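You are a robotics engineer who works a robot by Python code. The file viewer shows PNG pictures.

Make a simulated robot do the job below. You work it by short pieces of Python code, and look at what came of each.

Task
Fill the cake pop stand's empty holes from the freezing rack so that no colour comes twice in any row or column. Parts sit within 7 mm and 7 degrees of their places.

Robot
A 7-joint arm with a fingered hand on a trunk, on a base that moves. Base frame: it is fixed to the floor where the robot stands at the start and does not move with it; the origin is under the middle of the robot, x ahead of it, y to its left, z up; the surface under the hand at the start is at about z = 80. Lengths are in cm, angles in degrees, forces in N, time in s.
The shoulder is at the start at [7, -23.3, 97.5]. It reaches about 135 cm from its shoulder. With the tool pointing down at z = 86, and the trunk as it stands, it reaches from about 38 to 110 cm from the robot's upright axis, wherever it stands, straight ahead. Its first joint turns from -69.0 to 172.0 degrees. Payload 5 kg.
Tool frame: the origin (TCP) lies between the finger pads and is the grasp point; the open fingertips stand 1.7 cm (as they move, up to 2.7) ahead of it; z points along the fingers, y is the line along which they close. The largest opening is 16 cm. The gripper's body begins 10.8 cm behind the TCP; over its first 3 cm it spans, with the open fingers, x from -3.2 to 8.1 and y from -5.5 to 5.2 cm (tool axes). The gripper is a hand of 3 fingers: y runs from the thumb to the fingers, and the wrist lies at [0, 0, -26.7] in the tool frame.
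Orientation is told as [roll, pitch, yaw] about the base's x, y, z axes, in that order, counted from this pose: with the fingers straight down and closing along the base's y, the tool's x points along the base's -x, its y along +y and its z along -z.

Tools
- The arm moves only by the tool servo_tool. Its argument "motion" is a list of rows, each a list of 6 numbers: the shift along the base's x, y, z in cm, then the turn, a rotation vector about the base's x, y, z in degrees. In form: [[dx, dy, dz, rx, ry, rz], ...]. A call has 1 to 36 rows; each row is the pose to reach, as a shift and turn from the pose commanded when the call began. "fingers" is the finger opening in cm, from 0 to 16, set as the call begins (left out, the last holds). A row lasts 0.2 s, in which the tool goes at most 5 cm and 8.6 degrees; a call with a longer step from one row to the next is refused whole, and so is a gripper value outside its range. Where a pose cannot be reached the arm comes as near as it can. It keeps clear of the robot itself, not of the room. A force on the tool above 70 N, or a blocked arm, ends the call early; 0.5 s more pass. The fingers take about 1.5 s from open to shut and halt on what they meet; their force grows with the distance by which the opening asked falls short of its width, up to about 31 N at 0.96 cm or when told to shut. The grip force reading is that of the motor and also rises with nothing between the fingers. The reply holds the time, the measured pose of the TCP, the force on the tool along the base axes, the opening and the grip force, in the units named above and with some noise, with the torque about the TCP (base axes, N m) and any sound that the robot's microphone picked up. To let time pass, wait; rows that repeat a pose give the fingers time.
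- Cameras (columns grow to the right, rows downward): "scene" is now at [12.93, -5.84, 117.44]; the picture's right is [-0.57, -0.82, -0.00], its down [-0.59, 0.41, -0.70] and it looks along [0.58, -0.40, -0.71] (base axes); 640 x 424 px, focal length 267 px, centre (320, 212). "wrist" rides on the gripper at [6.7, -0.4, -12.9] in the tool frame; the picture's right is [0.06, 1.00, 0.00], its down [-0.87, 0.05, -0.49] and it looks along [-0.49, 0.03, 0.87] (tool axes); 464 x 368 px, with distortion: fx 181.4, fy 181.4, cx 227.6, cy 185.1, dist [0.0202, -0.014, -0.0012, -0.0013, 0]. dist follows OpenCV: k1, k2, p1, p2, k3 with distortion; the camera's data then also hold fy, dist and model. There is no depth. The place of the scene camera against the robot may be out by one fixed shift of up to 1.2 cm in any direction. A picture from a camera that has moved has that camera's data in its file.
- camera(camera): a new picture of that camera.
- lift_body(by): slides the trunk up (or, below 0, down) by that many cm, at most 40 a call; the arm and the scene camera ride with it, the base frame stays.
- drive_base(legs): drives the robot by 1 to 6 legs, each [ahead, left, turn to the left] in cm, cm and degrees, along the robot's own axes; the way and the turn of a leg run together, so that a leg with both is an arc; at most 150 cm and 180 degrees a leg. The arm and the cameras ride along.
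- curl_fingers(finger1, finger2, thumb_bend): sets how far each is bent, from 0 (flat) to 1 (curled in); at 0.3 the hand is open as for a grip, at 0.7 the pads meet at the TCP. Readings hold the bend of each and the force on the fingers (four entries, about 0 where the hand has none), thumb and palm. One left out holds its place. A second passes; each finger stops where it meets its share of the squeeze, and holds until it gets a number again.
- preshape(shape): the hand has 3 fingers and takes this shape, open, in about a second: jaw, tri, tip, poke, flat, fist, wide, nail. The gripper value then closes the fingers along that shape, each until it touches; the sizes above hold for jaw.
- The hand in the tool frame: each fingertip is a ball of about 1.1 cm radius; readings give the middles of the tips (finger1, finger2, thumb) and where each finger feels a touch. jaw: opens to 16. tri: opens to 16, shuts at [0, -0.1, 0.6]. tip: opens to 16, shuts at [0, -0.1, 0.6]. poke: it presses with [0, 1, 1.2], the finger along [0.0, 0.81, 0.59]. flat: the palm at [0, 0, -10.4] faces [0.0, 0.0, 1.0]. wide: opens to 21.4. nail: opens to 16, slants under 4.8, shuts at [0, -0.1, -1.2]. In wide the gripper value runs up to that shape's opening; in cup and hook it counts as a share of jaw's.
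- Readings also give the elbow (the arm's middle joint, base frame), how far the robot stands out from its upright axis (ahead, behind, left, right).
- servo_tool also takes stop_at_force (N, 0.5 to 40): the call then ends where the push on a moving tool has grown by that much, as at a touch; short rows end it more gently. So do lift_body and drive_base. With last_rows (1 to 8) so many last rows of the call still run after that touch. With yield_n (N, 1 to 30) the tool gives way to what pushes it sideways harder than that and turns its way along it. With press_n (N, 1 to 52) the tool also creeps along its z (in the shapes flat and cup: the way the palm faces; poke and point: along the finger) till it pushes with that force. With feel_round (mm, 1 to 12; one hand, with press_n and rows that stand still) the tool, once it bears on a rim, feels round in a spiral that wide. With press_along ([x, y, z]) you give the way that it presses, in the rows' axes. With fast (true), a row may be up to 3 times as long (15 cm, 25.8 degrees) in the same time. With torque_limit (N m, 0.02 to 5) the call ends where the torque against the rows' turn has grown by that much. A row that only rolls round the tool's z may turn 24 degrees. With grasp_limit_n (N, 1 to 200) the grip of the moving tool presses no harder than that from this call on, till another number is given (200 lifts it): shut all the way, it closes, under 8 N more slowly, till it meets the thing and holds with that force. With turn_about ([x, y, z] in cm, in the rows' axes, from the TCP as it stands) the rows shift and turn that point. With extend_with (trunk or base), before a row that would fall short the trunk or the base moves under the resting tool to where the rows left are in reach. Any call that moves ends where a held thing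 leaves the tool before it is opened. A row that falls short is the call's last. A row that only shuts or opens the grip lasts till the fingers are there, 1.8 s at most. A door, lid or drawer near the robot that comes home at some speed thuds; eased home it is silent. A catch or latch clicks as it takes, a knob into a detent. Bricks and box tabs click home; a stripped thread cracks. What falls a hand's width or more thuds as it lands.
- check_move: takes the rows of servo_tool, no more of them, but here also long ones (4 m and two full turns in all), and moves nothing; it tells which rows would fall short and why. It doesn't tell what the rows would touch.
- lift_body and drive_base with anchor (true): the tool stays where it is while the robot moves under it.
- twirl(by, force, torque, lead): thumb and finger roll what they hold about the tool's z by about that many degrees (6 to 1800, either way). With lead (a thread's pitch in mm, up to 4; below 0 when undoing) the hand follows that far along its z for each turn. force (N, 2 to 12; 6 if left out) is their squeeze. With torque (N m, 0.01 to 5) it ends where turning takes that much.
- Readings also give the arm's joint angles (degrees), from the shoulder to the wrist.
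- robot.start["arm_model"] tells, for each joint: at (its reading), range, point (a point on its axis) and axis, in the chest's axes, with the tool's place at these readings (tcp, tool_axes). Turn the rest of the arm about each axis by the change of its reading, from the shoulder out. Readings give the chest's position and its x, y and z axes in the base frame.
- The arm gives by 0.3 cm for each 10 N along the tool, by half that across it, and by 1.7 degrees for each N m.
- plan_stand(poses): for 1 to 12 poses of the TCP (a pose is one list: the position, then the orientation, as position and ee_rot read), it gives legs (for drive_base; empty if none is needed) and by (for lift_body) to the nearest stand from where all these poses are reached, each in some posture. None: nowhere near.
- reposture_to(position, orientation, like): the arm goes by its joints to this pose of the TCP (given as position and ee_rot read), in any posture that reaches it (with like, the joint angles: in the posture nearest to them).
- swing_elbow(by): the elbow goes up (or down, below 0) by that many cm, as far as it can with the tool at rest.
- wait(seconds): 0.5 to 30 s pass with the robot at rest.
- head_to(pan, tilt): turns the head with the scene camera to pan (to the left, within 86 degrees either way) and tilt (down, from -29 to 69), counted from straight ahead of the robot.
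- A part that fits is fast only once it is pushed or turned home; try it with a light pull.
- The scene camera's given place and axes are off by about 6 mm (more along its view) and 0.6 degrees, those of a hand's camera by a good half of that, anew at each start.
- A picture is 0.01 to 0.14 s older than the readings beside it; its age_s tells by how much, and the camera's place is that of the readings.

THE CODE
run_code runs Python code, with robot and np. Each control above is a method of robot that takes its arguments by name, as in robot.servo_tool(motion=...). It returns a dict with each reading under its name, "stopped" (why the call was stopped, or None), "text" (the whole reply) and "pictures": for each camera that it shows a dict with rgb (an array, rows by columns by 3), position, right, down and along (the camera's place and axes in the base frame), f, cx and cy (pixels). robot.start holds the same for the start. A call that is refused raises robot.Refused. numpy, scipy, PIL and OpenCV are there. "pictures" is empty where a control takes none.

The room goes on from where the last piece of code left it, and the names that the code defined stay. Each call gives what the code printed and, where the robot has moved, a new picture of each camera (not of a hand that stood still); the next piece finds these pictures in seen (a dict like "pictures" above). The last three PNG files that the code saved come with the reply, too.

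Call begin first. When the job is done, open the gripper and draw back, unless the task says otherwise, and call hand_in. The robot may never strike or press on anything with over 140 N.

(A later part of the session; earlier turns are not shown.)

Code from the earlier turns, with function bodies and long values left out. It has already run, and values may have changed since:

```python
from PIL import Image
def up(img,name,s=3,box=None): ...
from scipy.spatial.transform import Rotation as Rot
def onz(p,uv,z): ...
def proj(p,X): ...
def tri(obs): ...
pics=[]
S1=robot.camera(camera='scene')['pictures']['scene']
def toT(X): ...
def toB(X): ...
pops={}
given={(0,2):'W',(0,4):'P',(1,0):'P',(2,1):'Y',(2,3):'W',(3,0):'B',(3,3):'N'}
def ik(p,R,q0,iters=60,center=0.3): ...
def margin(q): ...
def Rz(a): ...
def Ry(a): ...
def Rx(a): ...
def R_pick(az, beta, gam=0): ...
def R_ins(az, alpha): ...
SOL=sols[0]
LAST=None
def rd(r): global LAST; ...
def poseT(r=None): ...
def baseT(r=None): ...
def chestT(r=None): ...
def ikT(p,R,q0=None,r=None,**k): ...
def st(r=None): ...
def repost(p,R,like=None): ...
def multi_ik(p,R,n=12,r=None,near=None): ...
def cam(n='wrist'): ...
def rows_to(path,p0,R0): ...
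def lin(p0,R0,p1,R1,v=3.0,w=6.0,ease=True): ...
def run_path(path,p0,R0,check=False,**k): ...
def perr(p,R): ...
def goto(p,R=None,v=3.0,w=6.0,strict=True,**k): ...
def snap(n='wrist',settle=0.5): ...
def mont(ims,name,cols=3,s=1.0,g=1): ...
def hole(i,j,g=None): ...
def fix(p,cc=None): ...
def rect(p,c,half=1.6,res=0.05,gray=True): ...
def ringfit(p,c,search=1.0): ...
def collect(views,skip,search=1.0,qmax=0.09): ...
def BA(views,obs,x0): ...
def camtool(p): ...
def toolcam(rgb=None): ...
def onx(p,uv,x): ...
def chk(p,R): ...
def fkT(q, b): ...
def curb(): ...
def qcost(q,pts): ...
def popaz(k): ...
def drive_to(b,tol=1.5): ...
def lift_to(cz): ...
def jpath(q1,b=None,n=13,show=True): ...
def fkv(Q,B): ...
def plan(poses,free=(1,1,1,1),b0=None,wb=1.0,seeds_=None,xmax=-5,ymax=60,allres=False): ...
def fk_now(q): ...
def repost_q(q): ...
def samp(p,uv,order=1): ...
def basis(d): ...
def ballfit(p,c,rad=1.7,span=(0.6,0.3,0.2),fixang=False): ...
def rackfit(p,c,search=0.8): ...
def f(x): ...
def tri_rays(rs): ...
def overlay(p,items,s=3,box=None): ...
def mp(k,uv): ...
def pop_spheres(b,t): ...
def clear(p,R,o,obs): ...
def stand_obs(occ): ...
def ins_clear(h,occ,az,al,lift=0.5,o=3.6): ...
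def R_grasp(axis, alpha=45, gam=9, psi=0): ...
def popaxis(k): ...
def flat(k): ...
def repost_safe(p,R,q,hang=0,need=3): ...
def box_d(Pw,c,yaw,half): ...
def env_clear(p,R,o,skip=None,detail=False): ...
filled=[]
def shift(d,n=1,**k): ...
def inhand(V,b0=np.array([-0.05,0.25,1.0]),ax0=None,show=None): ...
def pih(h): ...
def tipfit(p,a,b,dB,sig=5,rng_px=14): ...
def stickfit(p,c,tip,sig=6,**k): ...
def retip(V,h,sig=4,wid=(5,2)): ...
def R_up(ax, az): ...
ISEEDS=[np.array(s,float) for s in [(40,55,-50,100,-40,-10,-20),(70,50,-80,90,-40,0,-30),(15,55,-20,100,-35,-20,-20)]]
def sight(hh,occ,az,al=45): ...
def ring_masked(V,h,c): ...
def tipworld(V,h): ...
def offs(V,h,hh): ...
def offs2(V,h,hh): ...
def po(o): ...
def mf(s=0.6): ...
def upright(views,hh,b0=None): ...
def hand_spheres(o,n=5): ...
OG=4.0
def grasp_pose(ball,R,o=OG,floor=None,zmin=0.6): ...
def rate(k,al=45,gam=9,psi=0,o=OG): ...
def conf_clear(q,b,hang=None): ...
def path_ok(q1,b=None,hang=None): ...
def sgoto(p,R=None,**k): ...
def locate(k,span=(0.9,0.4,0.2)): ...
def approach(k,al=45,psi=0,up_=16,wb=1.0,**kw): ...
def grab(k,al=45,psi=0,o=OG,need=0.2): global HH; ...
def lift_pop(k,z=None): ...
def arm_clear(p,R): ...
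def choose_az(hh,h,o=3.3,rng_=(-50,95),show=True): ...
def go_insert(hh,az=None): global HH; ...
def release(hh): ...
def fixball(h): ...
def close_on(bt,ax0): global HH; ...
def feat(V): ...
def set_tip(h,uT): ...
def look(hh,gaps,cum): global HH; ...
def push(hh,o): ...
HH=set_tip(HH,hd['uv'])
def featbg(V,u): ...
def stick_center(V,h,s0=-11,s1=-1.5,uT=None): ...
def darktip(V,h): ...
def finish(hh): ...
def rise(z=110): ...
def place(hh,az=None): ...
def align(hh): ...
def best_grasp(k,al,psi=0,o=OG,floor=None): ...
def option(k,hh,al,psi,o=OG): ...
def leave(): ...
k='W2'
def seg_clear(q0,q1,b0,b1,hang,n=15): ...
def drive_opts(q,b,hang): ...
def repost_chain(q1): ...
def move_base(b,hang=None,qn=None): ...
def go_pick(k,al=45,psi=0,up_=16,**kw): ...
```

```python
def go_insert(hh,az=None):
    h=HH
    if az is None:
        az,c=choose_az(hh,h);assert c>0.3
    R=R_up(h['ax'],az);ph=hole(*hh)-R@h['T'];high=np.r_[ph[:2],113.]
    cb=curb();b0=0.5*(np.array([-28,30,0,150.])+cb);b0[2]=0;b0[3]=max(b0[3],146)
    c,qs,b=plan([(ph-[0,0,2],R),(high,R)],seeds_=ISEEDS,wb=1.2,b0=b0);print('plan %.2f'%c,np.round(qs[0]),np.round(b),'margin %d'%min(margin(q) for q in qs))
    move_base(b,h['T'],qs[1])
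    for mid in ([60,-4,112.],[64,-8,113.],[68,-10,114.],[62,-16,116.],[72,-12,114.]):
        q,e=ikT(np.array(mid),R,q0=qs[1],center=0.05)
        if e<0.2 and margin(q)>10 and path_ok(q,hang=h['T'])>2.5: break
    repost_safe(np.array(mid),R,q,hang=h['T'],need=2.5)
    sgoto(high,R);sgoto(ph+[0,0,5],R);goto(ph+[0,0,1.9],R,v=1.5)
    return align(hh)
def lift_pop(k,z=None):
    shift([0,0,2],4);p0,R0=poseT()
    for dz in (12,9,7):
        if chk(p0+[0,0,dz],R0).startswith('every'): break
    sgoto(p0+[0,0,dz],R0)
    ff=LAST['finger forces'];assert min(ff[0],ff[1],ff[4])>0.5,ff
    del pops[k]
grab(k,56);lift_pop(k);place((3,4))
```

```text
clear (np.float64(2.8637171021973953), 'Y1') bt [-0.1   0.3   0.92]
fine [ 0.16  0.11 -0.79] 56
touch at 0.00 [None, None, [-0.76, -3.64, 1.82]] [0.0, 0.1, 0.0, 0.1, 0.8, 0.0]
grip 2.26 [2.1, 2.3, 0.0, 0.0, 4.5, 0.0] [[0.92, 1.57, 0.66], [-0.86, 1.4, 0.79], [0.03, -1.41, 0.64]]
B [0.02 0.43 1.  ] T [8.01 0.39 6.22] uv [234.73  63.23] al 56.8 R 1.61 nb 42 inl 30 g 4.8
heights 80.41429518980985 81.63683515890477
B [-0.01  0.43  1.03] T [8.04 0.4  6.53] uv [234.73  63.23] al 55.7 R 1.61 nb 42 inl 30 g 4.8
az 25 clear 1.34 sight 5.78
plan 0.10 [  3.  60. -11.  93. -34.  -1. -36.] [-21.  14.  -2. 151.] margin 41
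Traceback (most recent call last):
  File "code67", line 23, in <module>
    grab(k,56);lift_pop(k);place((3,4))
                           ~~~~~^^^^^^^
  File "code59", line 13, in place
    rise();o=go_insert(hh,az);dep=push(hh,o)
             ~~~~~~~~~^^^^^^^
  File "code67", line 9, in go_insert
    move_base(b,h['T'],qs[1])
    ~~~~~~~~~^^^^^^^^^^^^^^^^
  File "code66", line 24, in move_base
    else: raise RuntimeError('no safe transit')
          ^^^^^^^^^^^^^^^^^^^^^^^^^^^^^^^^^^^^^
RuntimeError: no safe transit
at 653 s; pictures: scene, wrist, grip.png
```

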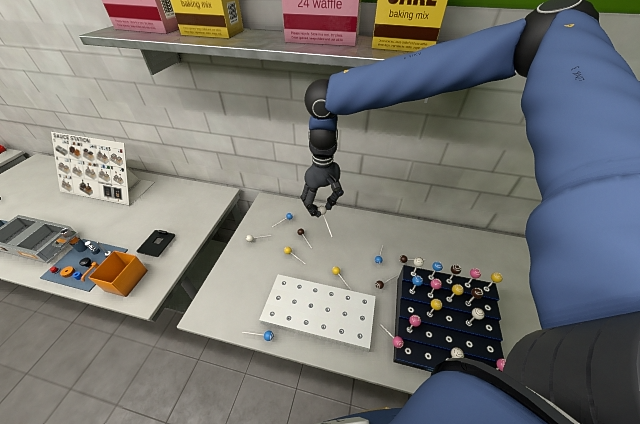

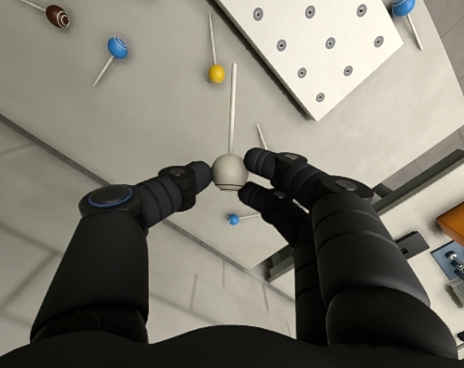

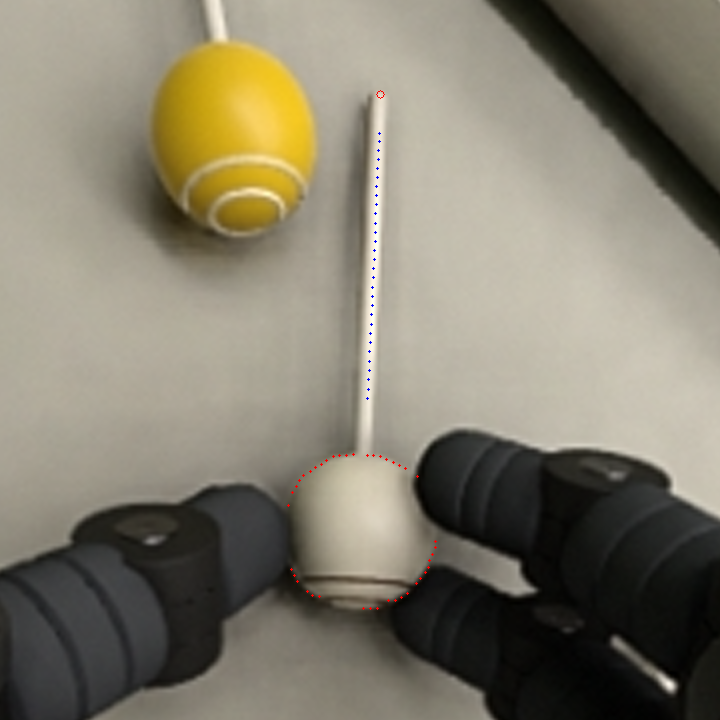

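```python
def ik_b(p,R,b,q0,center=0.05):
    Rb=Rz(b[2]);c=np.array([b[0],b[1],b[3]])+Rb@np.array([0.3,-0.8,0]);return ik(Rb.T@(np.array(p,float)-c),Rb.T@R,q0,center=center)
def go_insert(hh,az=None):
    h=HH
    if az is None:
        az,c=choose_az(hh,h);assert c>0.3
    R=R_up(h['ax'],az);ph=hole(*hh)-R@h['T'];high=np.r_[ph[:2],113.]
    b0=np.array([-28,30,0,150.])
    c,qs,b=plan([(ph-[0,0,2],R),(high,R)],seeds_=ISEEDS,wb=1.2,b0=b0);print('plan %.2f'%c,np.round(qs[0]),np.round(b),'margin %d'%min(margin(q) for q in qs))
    for mid in ([60,-2,113.],[64,-4,114.],[68,-6,114.],[62,-14,116.],[72,-10,115.]):
        q,e=ik_b(mid,R,b,qs[1])
        if e<0.2 and margin(q)>12: break
    move_base(b,h['T'],q)
    repost_safe(np.array(mid),R,q,hang=h['T'],need=2.0)
    sgoto(high,R);sgoto(ph+[0,0,5],R);goto(ph+[0,0,1.9],R,v=1.5)
    return align(hh)
place((3,4))
```

```text
az 25 clear 1.34 sight 5.78
plan 0.08 [ 23.  61. -22.  68. -41.  13. -43.] [-29.  29.  -1. 149.] margin 35
transit 0 0 9.0 10.2 14.0
 d [ 0.33  0.46 -1.84] e 0.00 q 0.05 n 1 wd 5.4 jump [-1.22 -3.66] ax [-0.03 -0.03]
 d [ 0.07  0.07 -1.79] e 0.05 q 0.05 n 1 wd 5.5 jump [-0.08 -0.05] ax [-0.  0.]
 d [-0.08 -0.08 -1.47] e 0.00 q 0.05 n 1 wd 5.4 jump [-0.    0.07] ax [0. 0.]
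 d [-0.03 -0.   -1.14] e -0.01 q 0.07 n 1 wd 5.2 jump [0.08 0.19] ax [0. 0.]
 depth 0.20 [-0.19  0.08  1.34] True
Traceback (most recent call last):
  File "code68", line 18, in <module>
    place((3,4))
    ~~~~~^^^^^^^
  File "code59", line 14, in place
    assert dep>2.2,'not in'
           ^^^^^^^
AssertionError: not in
at 679 s; pictures: scene, wrist, al.png, in.png
```

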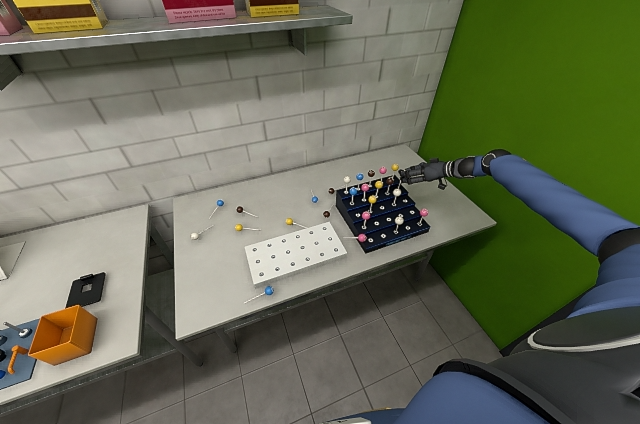

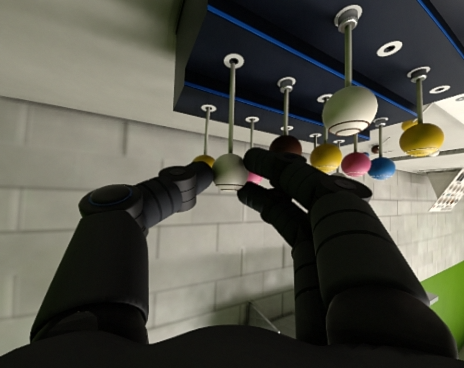

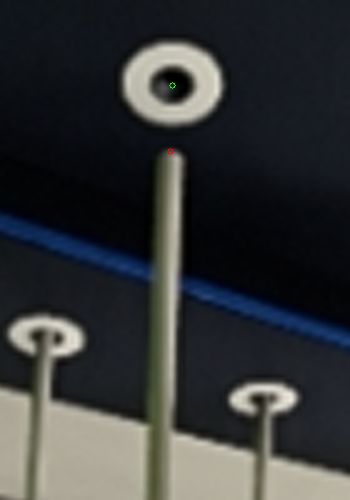

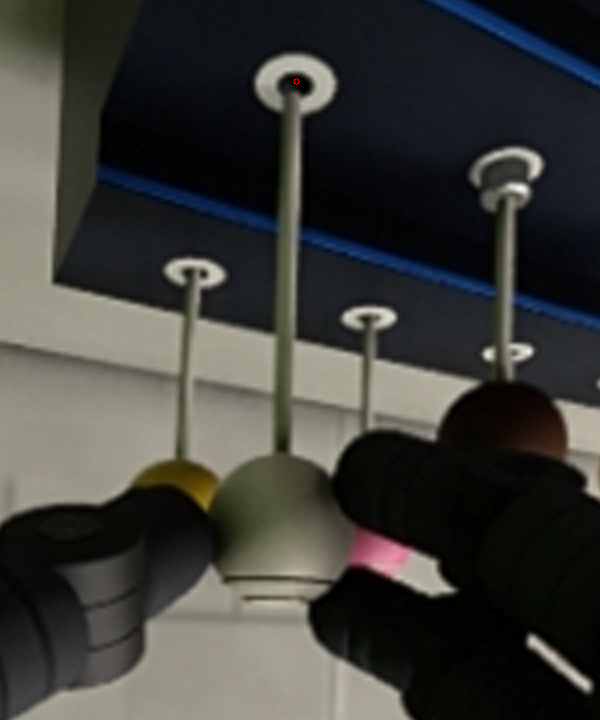

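```python
def insert_loop(hh,o):
    for tr in range(3):
        dep=push(hh,o)
        if dep>2.2: return release(hh)
        assert dep<0.8,'stuck part way'
        print('miss, retry');shift([0,0,1.8+dep],3);o=align(hh)
    raise RuntimeError('not in')
def place(hh,az=None):
    assert SOL[hh]==k[0] and hh not in filled and hh not in given
    rise();insert_loop(hh,go_insert(hh,az))
shift([0,0,2.0],3);insert_loop((3,4),align((3,4)))
```

```text
d [-0.34 -0.07 -1.87] e 0.00 q 0.06 n 1 wd 5.4 jump [-1.34  2.42] ax [0.03 0.01]
 d [ 0.08 -0.02 -1.91] e -0.05 q 0.05 n 1 wd 5.4 jump [-0.03 -0.05] ax [-0. -0.]
 d [ 0.32  0.08 -1.56] e 0.00 q 0.05 n 1 wd 5.6 jump [ 0.62 -2.82] ax [-0.04 -0.01]
 d [ 0.05  0.07 -1.22] e -0.06 q 0.06 n 1 wd 5.5 jump [-0.    0.08] ax [-0.03 -0.01]
 d [ 0.1   0.04 -1.23] e -0.03 q 0.06 n 1 wd 5.5 jump [ 0.06 -0.03] ax [-0.04 -0.01]
 d [ 0.01 -0.05 -1.23] e -0.02 q 0.06 n 1 wd 5.5 jump [ 0.   -0.01] ax [-0.04 -0.01]
 depth 0.93 [-0.14 -0.26 -0.79] False
 depth 2.39 [-1.21 -0.04 -2.09] True
 depth 2.40 [-0.95  0.17  0.02] True
 depth 2.45 [-1.81 -0.28 -1.67] True
stands (3, 4) (array([-0.33, -0.27,  7.28]), array([0.1 , 0.17, 0.09]))
at 705 s; pictures: scene, wrist, al.png, in.png, out.png
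```

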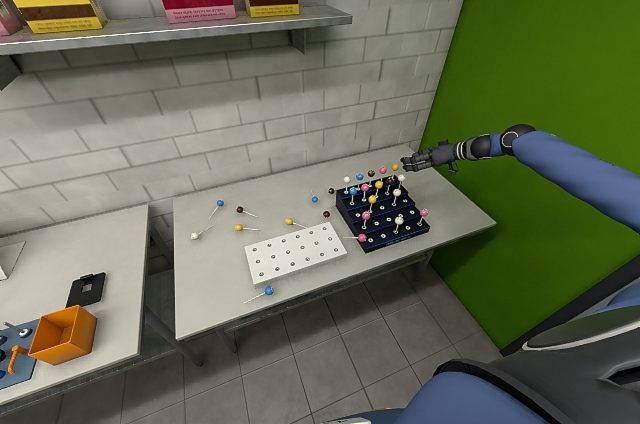

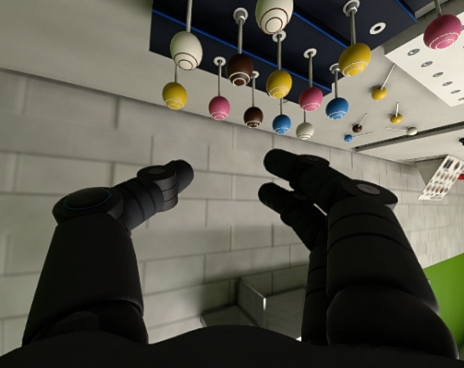

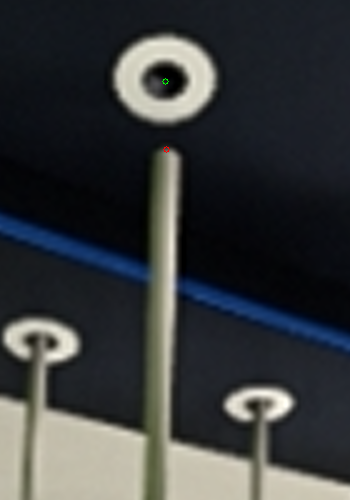

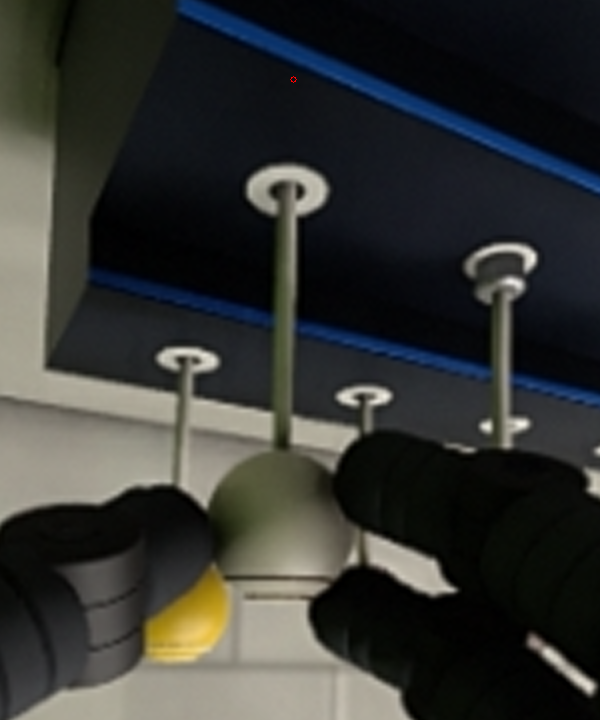

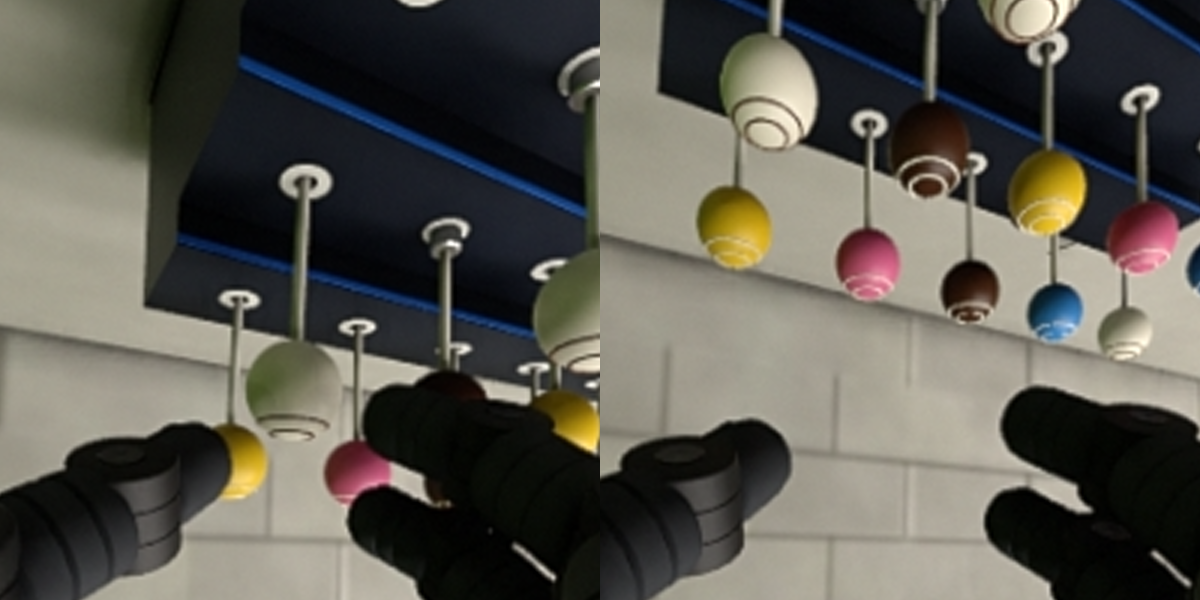

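```python
def corr(o,g,dz=0):
    rv=np.degrees(np.cross(o['ax'],[0,0,-1.]));d=np.array([o['d'][0]*g,o['d'][1]*g,dz])
    if np.linalg.norm(rv)>1.1:
        dR=Rot.from_rotvec(np.radians(rv)).as_matrix();t=poseT()[1]@HH['T'];d=d+t-dR@t
    else: rv=rv*0
    rd(robot.servo_tool(motion=[[float(x) for x in np.r_[toB(d),toB(rv)]*s] for s in (0.5,1)]))
def align(hh):
    gaps=[];cum=0;o=look(hh,gaps,cum)
    want=1.35/o['tan'];dz=want+o['d'][2]
    for part in (0.5,0.5):
        corr(o,0.8,dz*part);cum+=dz*part;o=look(hh,gaps,cum)
    for it in range(7):
        e=np.hypot(*o['d'][:2])
        if e<0.065 and np.hypot(*o['ax'][:2])<0.03: break
        corr(o,0.55 if e<0.2 else 0.85);o=look(hh,gaps,cum)
    u=HH['uv'];Image.fromarray(overlay(o['V'],[(u,(255,0,0),3),(o['uv'],(0,255,0),3)],5,(u[0]-35,u[1]-45,u[0]+35,u[1]+45))).save('al.png')
    assert np.hypot(*o['d'][:2])<0.12
    return o
leave();k='N1'
for al in (54,58,62): option(k,(2,0),al,0);approach(k,al,0,up_=11,wb=0.4)
```

```text
N1 (2, 0) 54 0 pick 5.74 Y1 bz 1.00 arm 45.4 az -35 clear 1.11 sight 1.73
plan 5.72 [  83.   34. -134.   63.  -70.   29.   11.] [ -5.  30.  34. 151.] margin 10 clear (np.float64(5.739374713242292), 'Y1')
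N1 (2, 0) 58 0 pick 5.68 Y1 bz 0.92 arm 42.5 az -30 clear 0.94 sight 1.27
plan 4.18 [  83.   32. -132.   63.  -67.   28.   15.] [ -5.  24.  34. 151.] margin 12 clear (np.float64(5.68194250113512), 'Y1')
N1 (2, 0) 62 0 pick 5.61 Y1 bz 0.85 arm 43.3 az -30 clear 0.86 sight 1.26
plan 3.00 [  84.   31. -130.   65.  -64.   25.   19.] [ -5.  21.  33. 151.] margin 14 clear (np.float64(5.609723620175462), 'Y1')
at 710 s; pictures: scene, wrist
```

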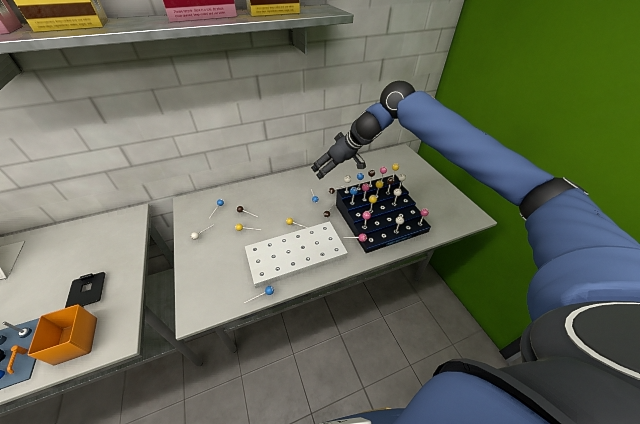

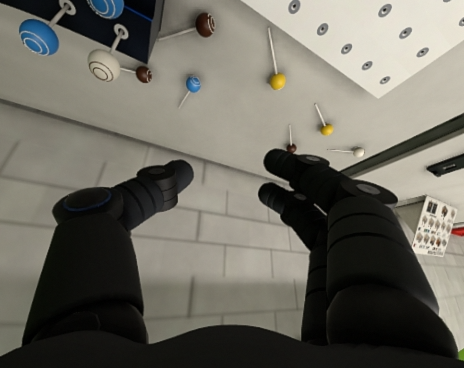

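```python
go_pick(k,56,up_=12,wb=0.4);grab(k,56);lift_pop(k);st()
```

```text
plan 5.01 [  83.   32. -133.   62.  -68.   29.   13.] [ -5.  26.  34. 151.] margin 10 clear (np.float64(5.7024179160357455), 'Y1')
Traceback (most recent call last):
  File "code71", line 2, in <module>
    go_pick(k,56,up_=12,wb=0.4);grab(k,56);lift_pop(k);st()
    ~~~~~~~^^^^^^^^^^^^^^^^^^^^
  File "code66", line 33, in go_pick
    move_base(b,None,qs[1])
    ~~~~~~~~~^^^^^^^^^^^^^^
  File "code66", line 24, in move_base
    else: raise RuntimeError('no safe transit')
          ^^^^^^^^^^^^^^^^^^^^^^^^^^^^^^^^^^^^^
RuntimeError: no safe transit
at 710 s; pictures: none, as the robot has not moved
```

```python
R,pg,qs,b=approach(k,56,0,12,wb=0.4)
q=np.array(LAST['joint angles']);cb=curb()
for c in [(98,24,-114,108,-57,3),(75,50,-85,115,-55,-15),(105,20,-118,100,-60,20)]:
    qi=np.r_[c,qs[1][6]];print(seg_clear(q,qi,cb,cb,None),drive_opts(qi,b,None),seg_clear(qi,qs[1],b,b,None),fkT(qi,b)[0])
print(conf_clear(qs[1],b),conf_clear(qs[0],b),fkT(qs[1],b)[2])
print('wall',toT(onz(S1,np.array([(1003,330)])/2.5,0)))
```

```text
plan 5.01 [  83.   32. -133.   62.  -68.   29.   13.] [ -5.  26.  34. 151.] margin 10 clear (np.float64(5.7024179160357455), 'Y1')
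12.970298891802532 (np.float64(6.452409130553183), 0) 0.9484814784821634 [ 50.81  65.87 105.79]
12.970298891802532 (np.float64(11.409507181190065), 0) 0.9484814784821634 [ 63.63  59.17 109.08]
12.970298891802532 (np.float64(9.787094803396847), 0) 0.8263972419361698 [ 54.31  66.15 111.2 ]
0.9484814784821634 -4.091373137460404 [[  9.22  17.63 151.13]
 [ 14.13  10.33 151.17]
 [ 30.92   9.7  152.38]
 [ 70.4   10.96 152.63]
 [ 89.04  39.03 126.59]
 [ 90.31  34.86 118.23]
 [ 88.29  33.47 113.31]]
wall [[ 211.13 -174.29    0.  ]]
at 710 s; pictures: none, as the robot has not moved
```

```python
rd(robot.head_to(pan=0,tilt=20));S2=snap('scene');up(S2['rgb'],'s.png',2.5)
def TP(p):
    p=dict(p)
    for kk in ('position','right','down','along'): p[kk]=toT(p[kk])
    return p
S3=TP(pics[3]);print(S2['position'],S3['position'])
```

```text
[-11.94  27.21 173.42] [ 14.05   7.73 150.69]
at 711 s; pictures: scene, wrist, s.png
```

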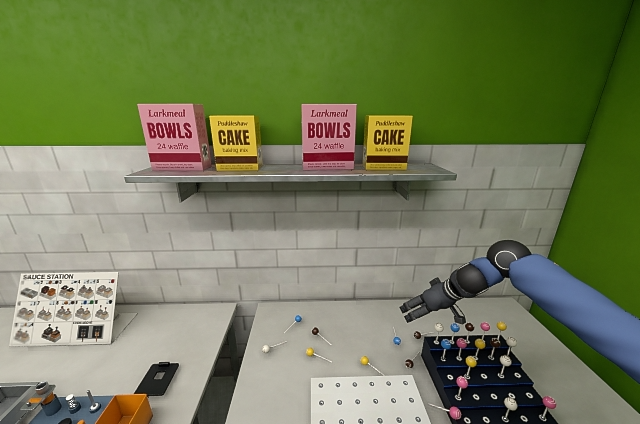

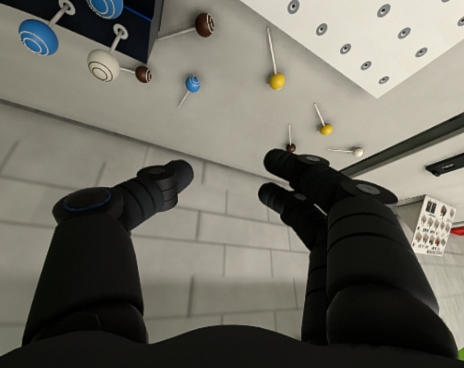

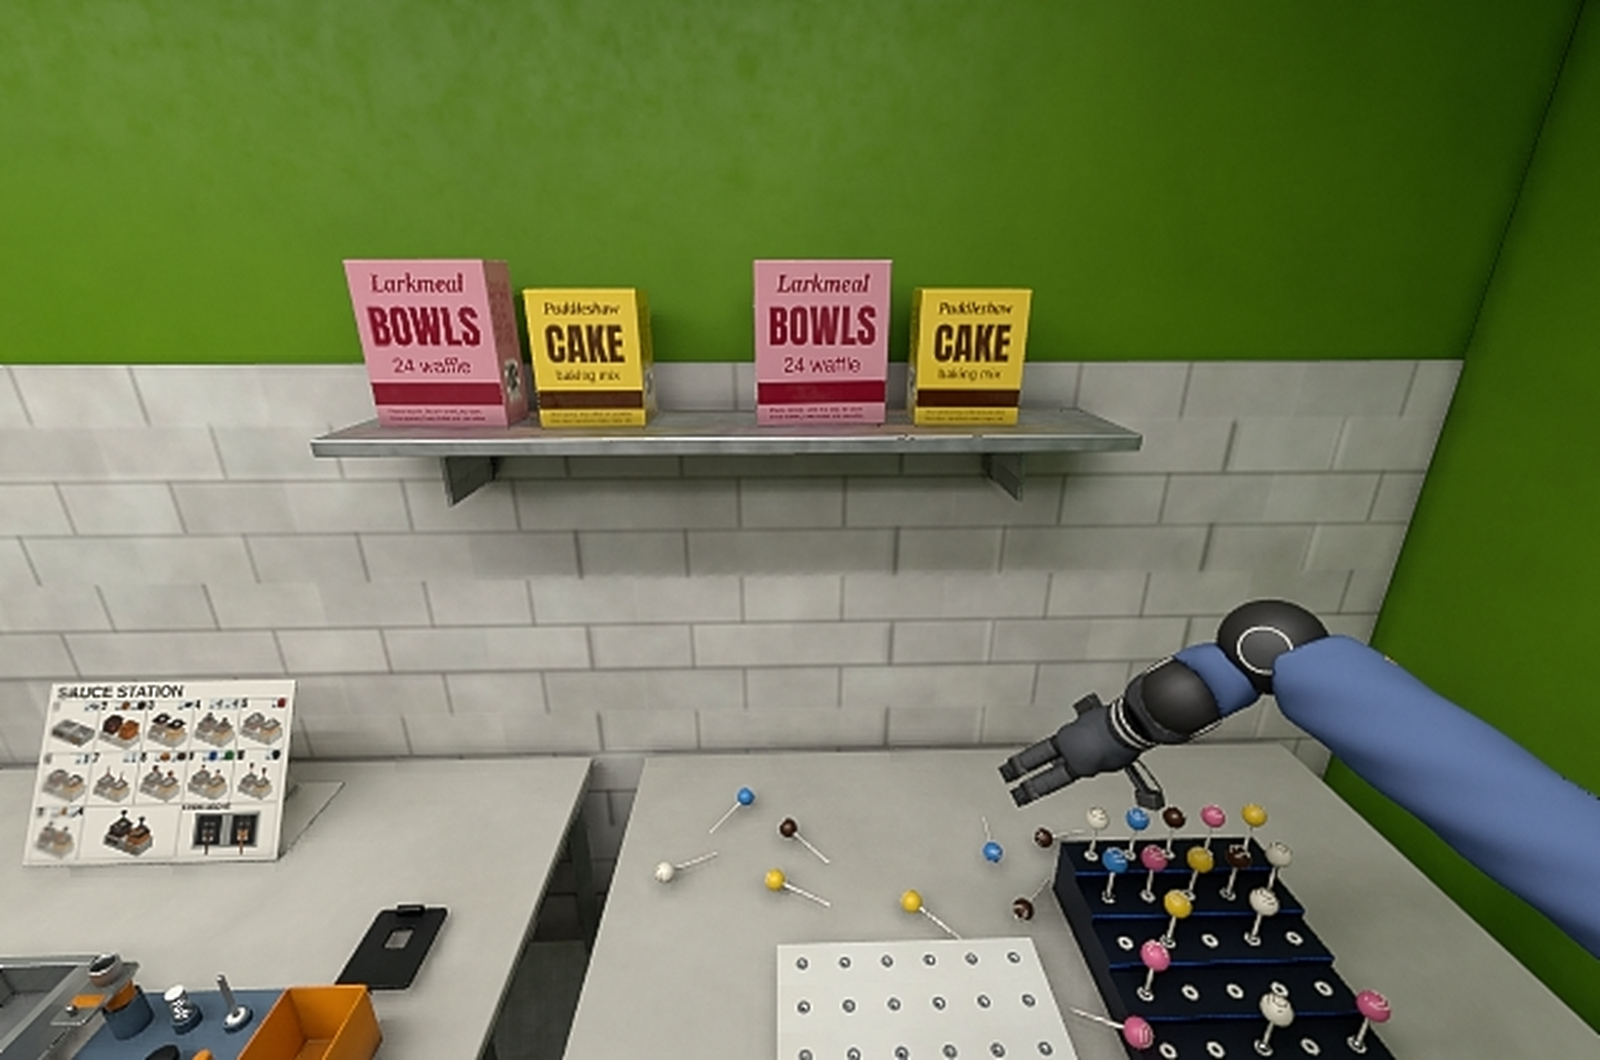

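```python
for n,a,b_ in [('FR',(1142,435),(932,299)),('FL',(312,441),(265,306)),('brL',(452,505),(331,354)),('brR',(1020,499),(776,377)),('FRb',(1139,450),(931,316))]:
    print(n,tri([(S2,np.array(a)/2.5),(S3,np.array(b_)/1.5)]))
print('wall',onz(S2,np.array((1078,409))/2.5,153),'table back',onz(S2,np.array([(645,757),(1282,743)])/2.5,80))
rd(robot.head_to(pan=-15,tilt=48))
```

```text
FR (array([ 83.15, -22.88, 152.68]), [array([-0.4,  0.1]), array([ 1. , -0.2])])
FL (array([ 79.53,  94.05, 153.38]), [array([-0.1,  0.2]), array([ 0.2, -0.2])])
brL (array([ 86.32,  80.11, 141.81]), [array([-0.1,  0.1]), array([ 0.1, -0.1])])
brR (array([ 88.15,  -7.94, 141.42]), [array([-0.5,  0.3]), array([ 0.9, -0.5])])
FRb (array([ 82.77, -22.62, 150.56]), [array([-0.4,  0.1]), array([ 1. , -0.2])])
wall [103.06 -21.65 153.  ] table back [[104.1   59.41  80.  ]
 [106.62 -77.36  80.  ]]
at 713 s; pictures: scene, wrist
```

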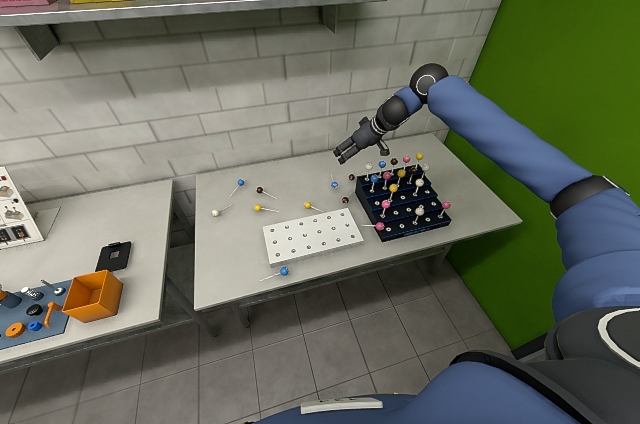

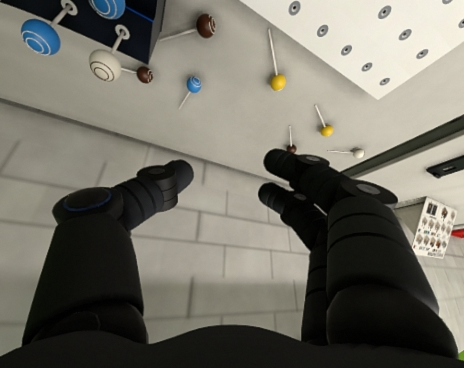

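```python
def conf_clear(q,b,hang=None,low=False):
    pp,RR,pts=fkT(q,b);H=hand_spheres(5,2);Pw=pp+H[:,:3]@RR.T;rr=H[:,3]
    if hang is not None: Pw=np.vstack([Pw,pp+RR@hang]);rr=np.r_[rr,0.3]
    A=np.vstack([pts[3]+(pts[4]-pts[3])*t for t in np.linspace(0,1,9)]+[pts[5]]+[pts[1]+(pts[3]-pts[1])*t for t in (0.5,0.75)])
    Pw=np.vstack([Pw,A]);rr=np.r_[rr,np.full(len(A),6.5)]
    d=[box_d(Pw,np.array([68,162,50]),0,np.array([38,96,47.]))-rr,
       box_d(Pw,np.array([100,35.5,166]),1.5,np.array([19.5,60,16.]))-rr,
       box_d(Pw,np.array([100,-8,146]),0,np.array([14,1.5,5.]))-rr,box_d(Pw,np.array([100,80,146]),0,np.array([15,1.5,5.]))-rr,
       Pw[:,1]+92-rr,102-Pw[:,0]-rr]
    if not low: d+=[box_d(Pw,np.array([53.5,-31.2,80]),1,np.array([15.5,15.5,19.3]))-rr,box_d(Pw,np.array([68,-12,40]),0,np.array([38,70,44.]))-rr]
    return min(x.min() for x in d)
def approach(k,al=45,psi=0,up_=16,wb=1.0,**kw):
    R,pg,bt=best_grasp(k,al,psi)
    res=plan([(pg,R),(pg+[0,0,up_],R)],wb=wb,allres=True,**kw)
    res=[(c+max(0,6-min(conf_clear(q,b,low=True) for q in qs)),qs,b) for c,qs,b in res];c,qs,b=min(res,key=lambda r:r[0])
    print('plan %.2f'%c,np.round(qs[0]),np.round(b),'margin %d'%min(margin(q) for q in qs),'room %.1f'%min(conf_clear(q,b,low=True) for q in qs),'high %.1f'%conf_clear(qs[1],b),'clear',env_clear(pg,R,OG,k),'elbow',fkT(qs[1],b)[2][3])
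    return R,pg,qs,b
k='N2'
for al in (46,52): option(k,(2,0),al,0);approach(k,al,0,up_=22,wb=0.5,ymax=75)
k='N3'
for al in (46,52): option(k,(2,0),al,0);approach(k,al,0,up_=22,wb=0.5,ymax=75)
```

```text
N2 (2, 0) 46 0 pick 2.47 stand bz 1.10 arm 13.9 az -35 clear 1.20 sight 1.70
plan 1.17 [  72.   52. -122.   43.  -49.  -13. -102.] [ -5.  75.   6. 151.] margin 19 room 8.3 high 5.4 clear (np.float64(2.471464125918391), 'stand') elbow [ 36.9    6.18 151.75]
N2 (2, 0) 52 0 pick 2.29 stand bz 1.00 arm 12.8 az -35 clear 1.18 sight 1.73
plan 1.32 [  71.   56. -122.   42.  -49.   -5. -102.] [ -5.  75.   9. 151.] margin 18 room 6.0 high 5.3 clear (np.float64(2.291524553307195), 'stand') elbow [ 37.22   5.97 151.99]
N3 (2, 0) 46 0 pick 0.69 rack bz 1.10 arm 19.0 az -35 clear 1.20 sight 1.70
plan 0.39 [  76.   39. -122.   52.  -40.  -21. -122.] [-33.  63.  -1. 151.] margin 24 room 27.1 high 5.5 clear (np.float64(0.6901626918477057), 'rack') elbow [ 13.17  -1.25 152.51]
N3 (2, 0) 52 0 pick 1.02 rack bz 1.00 arm 17.5 az -35 clear 1.18 sight 1.73
plan 0.42 [  76.   42. -122.   50.  -40.  -12. -125.] [-29.  68.  -2. 151.] margin 24 room 24.9 high 5.4 clear (np.float64(1.020285445845249), 'rack') elbow [ 13.86   1.67 152.92]
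at 713 s; pictures: none, as the robot has not moved
```

```python
k='N2';go_pick(k,47,up_=23,wb=0.5,ymax=72,xmax=-7);st()
```

```text
plan 1.45 [  72.   51. -122.   43.  -51.  -12. -100.] [ -7.  72.   6. 151.] margin 16 room 7.5 high 6.0 clear (np.float64(2.450790646466292), 'stand') elbow [ 36.89   4.58 152.49]
transit 0 0 9.0 7.7 6.0
locate N2 [ 77.11 -17.02  81.57] moved [-0.22 -0.34  0.02] R 1.46 L 9.65 n 59 30
t 725.2 p [ 77.49 -14.29  88.8 ] z [ 0.06 -0.58 -0.81] x [ 0.33 -0.76  0.56] q [  82.   56. -125.   54.  -57.  -17.  -98.] F [ 1.05 -0.93  0.2 ] op 5.45 0.1 stop None
at 725 s; pictures: scene, wrist, loc.png
```

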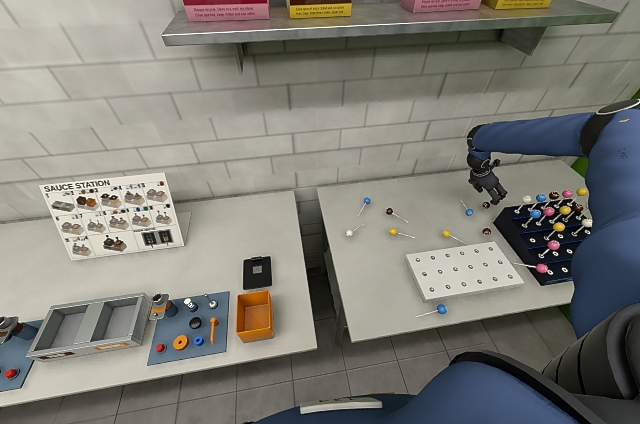

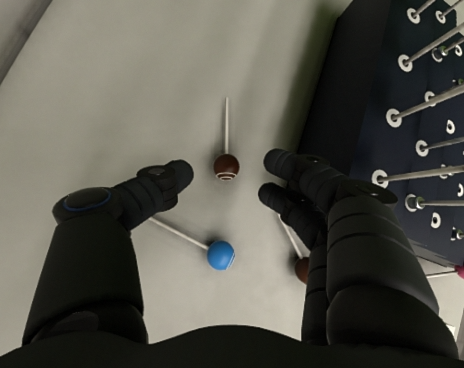

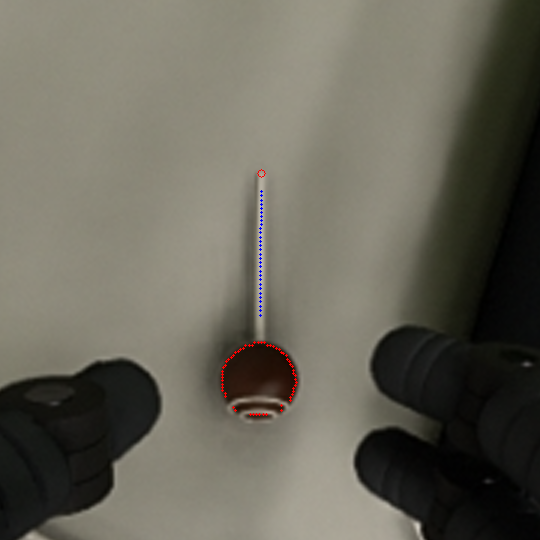

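```python
grab(k,47);lift_pop(k);sgoto(poseT()[0]+[0,0,7]);sgoto([72,0,106]);st();place((2,0))
```

```text
clear (np.float64(1.8507259904424802), 'stand') bt [-0.1   0.3   1.06]
fine [-0.21 -0.02 -0.88] 53
touch at 0.01 [None, None, [-0.7, -3.72, 1.84]] [0.1, 0.1, 0.1, 0.0, 0.7, 0.0]
grip 2.05 [1.3, 2.8, 0.1, 0.0, 4.2, 0.0] [[0.84, 1.26, 0.85], [-1.08, 1.59, 0.77], [-0.13, -1.35, 0.69]]
B [-0.24  0.35  0.96] T [6.83 0.26 7.37] uv [231.88  79.24] al 47.8 R 1.44 nb 39 inl 30 g 4.2
heights 80.38026382856057 81.66811334462612
B [-0.22  0.35  0.91] T [6.83 0.26 7.64] uv [231.88  79.24] al 46.3 R 1.44 nb 39 inl 30 g 4.2
t 740.9 p [ 71.75  -0.04 106.24] z [ 0.08 -0.58 -0.81] x [ 0.36 -0.74  0.56] q [  96.   65. -117.   87.  -82.  -30.  -81.] F [-0.42  0.29 -0.4 ] op 1.93 5.9 stop None
az -35 clear 1.27 sight 1.75
plan 0.30 [ 66.  63. -93.  89. -31. -46.  42.] [-35.  47.  -1. 151.] margin 29
Traceback (most recent call last):
  File "code77", line 2, in <module>
    grab(k,47);lift_pop(k);sgoto(poseT()[0]+[0,0,7]);sgoto([72,0,106]);st();place((2,0))
                                                                            ~~~~~^^^^^^^
  File "code69", line 11, in place
    rise();insert_loop(hh,go_insert(hh,az))
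                          ~~~~~~~~~^^^^^^^
  File "code68", line 14, in go_insert
    move_base(b,h['T'],q)
    ~~~~~~~~~^^^^^^^^^^^^
  File "code66", line 24, in move_base
    else: raise RuntimeError('no safe transit')
          ^^^^^^^^^^^^^^^^^^^^^^^^^^^^^^^^^^^^^
RuntimeError: no safe transit
at 744 s; pictures: scene, wrist, grip.png
```

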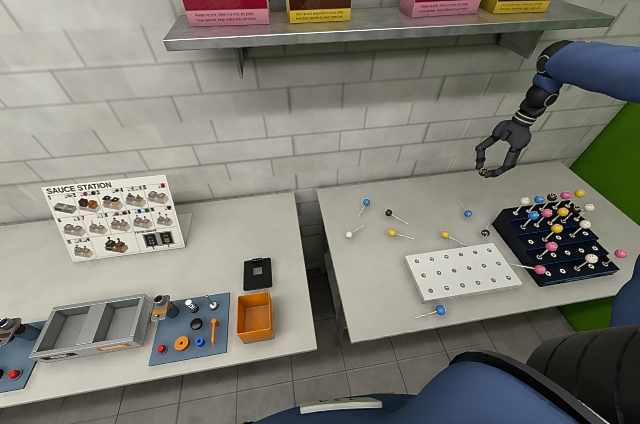

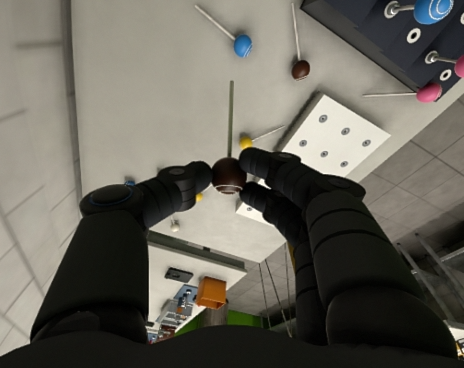

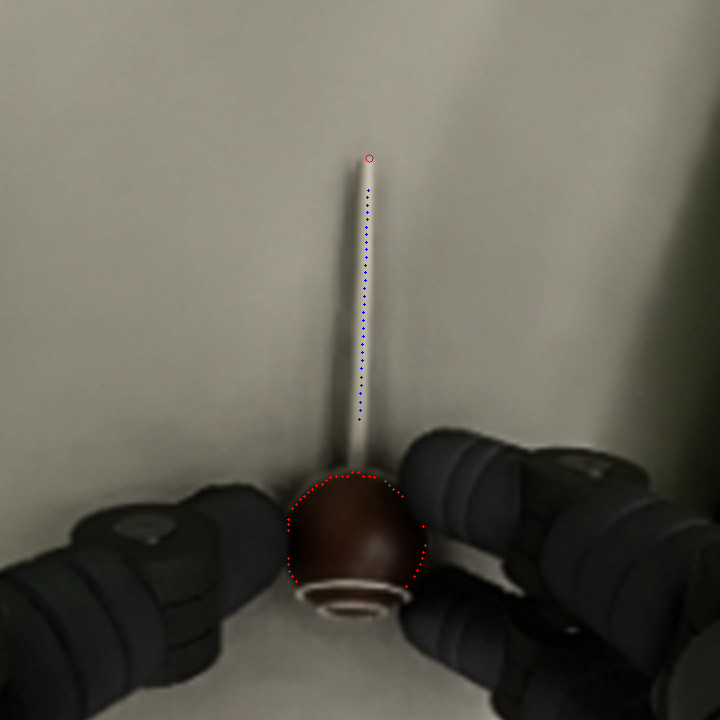

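```python
st();print(conf_clear(np.array(LAST['joint angles']),curb(),HH['T']))
sgoto([64,22,112]);st();place((2,0))
```

```text
t 744.0 p [ 71.88  -0.1  109.8 ] z [-0.03  0.18 -0.98] x [ 0.38 -0.91 -0.18] q [ 102.   69. -117.   65.  -78.   20. -111.] F [ 0.36  0.21 -0.5 ] op 1.95 5.7 stop None
3.392573144891669
t 746.6 p [ 63.85  22.22 112.26] z [-0.03  0.18 -0.98] x [ 0.38 -0.91 -0.18] q [ 105.   75. -112.  101.  -77.   11.  -80.] F [-0.28  0.14 -0.8 ] op 1.95 6.3 stop None
az -35 clear 1.27 sight 1.75
plan 0.30 [ 66.  63. -93.  89. -31. -46.  42.] [-35.  47.  -1. 151.] margin 29
transit 0 0 9.0 6.5 4.3
 d [-0.01  0.08 -1.97] e 0.00 q 0.06 n 4 wd 4.6 jump [-0.23  0.04] ax [ 0. -0.]
 d [ 0.01  0.05 -1.74] e 0.00 q 0.05 n 4 wd 4.5 jump [-0.03 -0.  ] ax [ 0. -0.]
 d [ 0.02 -0.09 -1.51] e 0.01 q 0.06 n 4 wd 4.6 jump [-0.02  0.  ] ax [ 0. -0.]
 d [ 0.01  0.   -1.51] e 0.02 q 0.05 n 4 wd 4.4 jump [0.02 0.01] ax [ 0. -0.]
 depth 0.96 [-0.19  0.18 -0.32] False
 depth 2.62 [0.33 0.05 1.15] True
stands (2, 0) (array([ 0.4 , -0.33,  6.85]), array([0.05, 0.16, 0.14]))
at 780 s; pictures: scene, wrist, al.png, in.png, out.png
```

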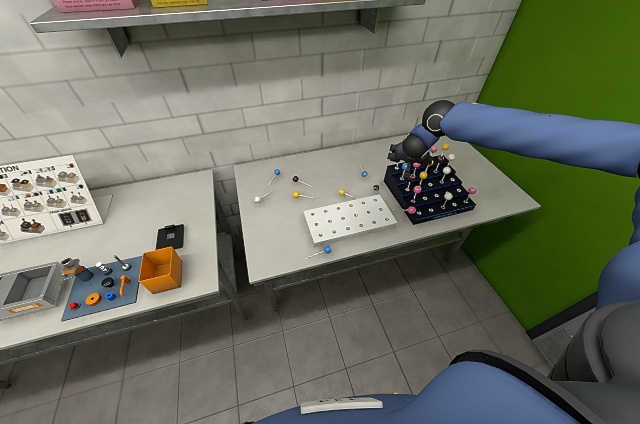

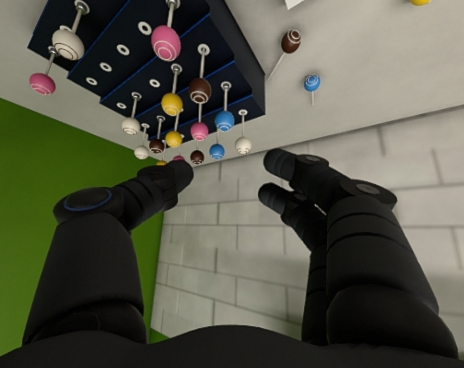

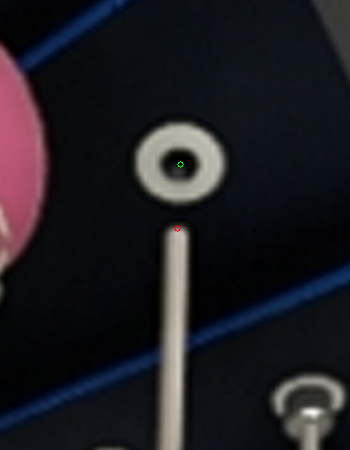

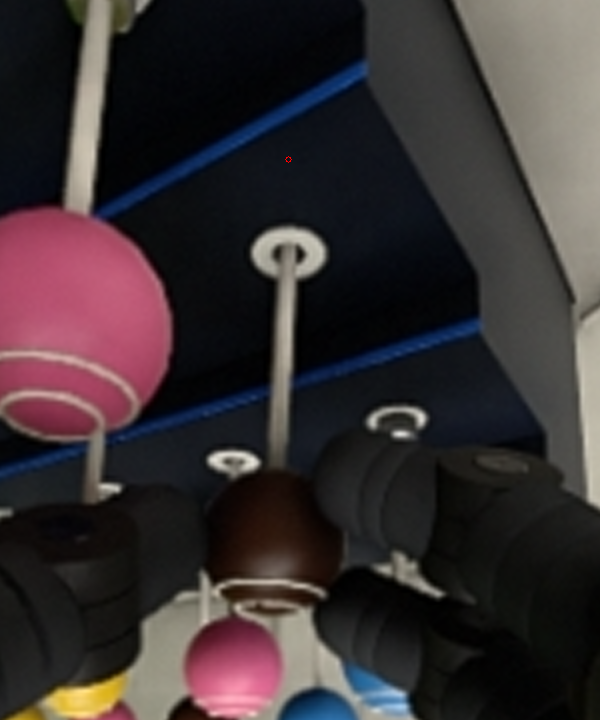

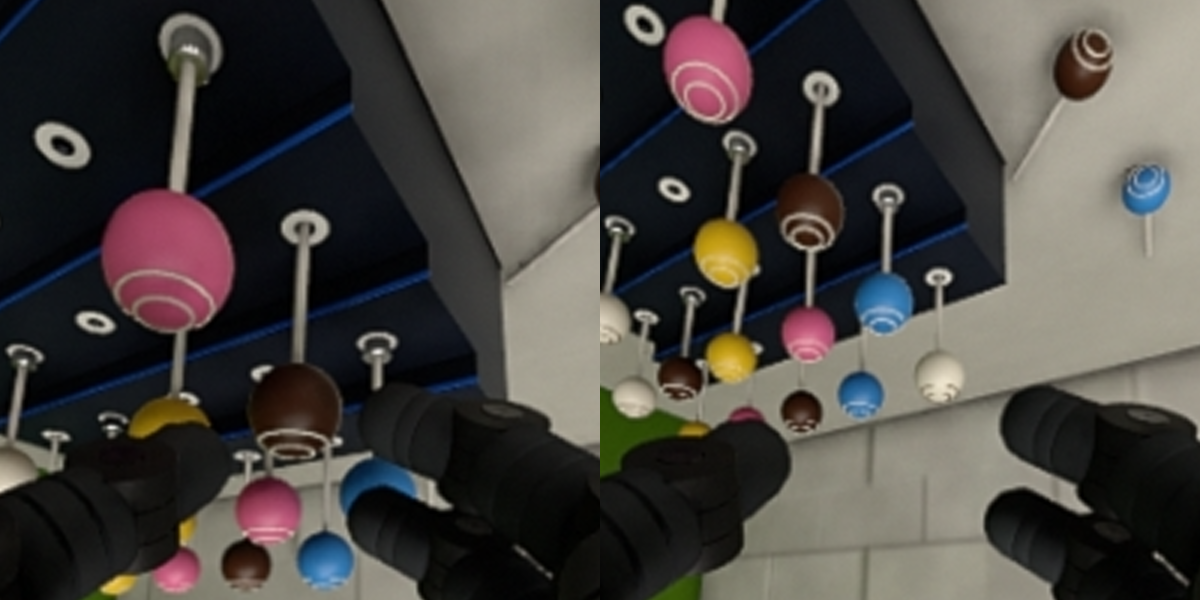

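```python
leave();st()
k='P2';B0=pops[k]['ball'];PV=[]
vp=[(np.array(p,float),R) for p,R in [((40,-10,100),R_pick(0,20)),((38,-12,98),R_ins(-30,10)),((42,-10,98),R_ins(-80,5))]]
c,qs,b=plan(vp[1:],b0=(-35,40,0,150));print(c,np.round(qs),b)
move_base(b)
sgoto([46,-6,108],vp[1][1]);sgoto(*vp[1]);PV.append(snap());st()
sgoto(*vp[2]);PV.append(snap());st()
sgoto([34,-16,100],R_ins(20,15));PV.append(snap());st()
Image.fromarray(np.vstack([overlay(V,[(proj(fix(V),pops[k]['ball']),(0,255,0),4),(proj(fix(V),pops[k]['tip']),(0,255,0),4)],2.8,(0,0,464,190)) for V in PV])).save('w.png')
```

```text
t 784.4 p [ 58.01  -6.02 112.  ] z [ 0.53  0.24 -0.82] x [-0.74 -0.34 -0.58] q [ 78.  65. -85.  86. -48.  -2.  -6.] F [-0.35  0.36 -0.8 ] op 5.44 0.0 stop None
1.0097215832566089 [[  96.   55. -123.   81.  -56.   -0.   53.]
 [  95.   45. -126.   69.  -62.   10.  102.]] [-40.69  54.05  -4.62 151.  ]
transit 0 0 9.0 12.7 9.0
t 792.1 p [ 38.23 -12.06  98.09] z [ 0.15 -0.09 -0.98] x [-0.85  0.49 -0.18] q [ 76.  58. -91.  79. -68. -12.  44.] F [-0.42  0.29 -0.7 ] op 5.44 0.0 stop None
t 795.5 p [41.96 -9.87 97.74] z [ 0.02 -0.08 -1.  ] x [-0.18  0.98 -0.09] q [ 77.  49. -90.  66. -77.  -9.  92.] F [ 0.78  0.35 -0.2 ] op 5.44 0.1 stop None
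t 800.9 p [ 33.91 -16.06 100.21] z [ 0.25  0.09 -0.96] x [-0.91 -0.32 -0.26] q [  82.   68. -101.   84.  -57.    1.   -9.] F [ 0.57 -0.    1.  ] op 5.44 0.1 stop None
at 801 s; pictures: scene, wrist, w.png
```

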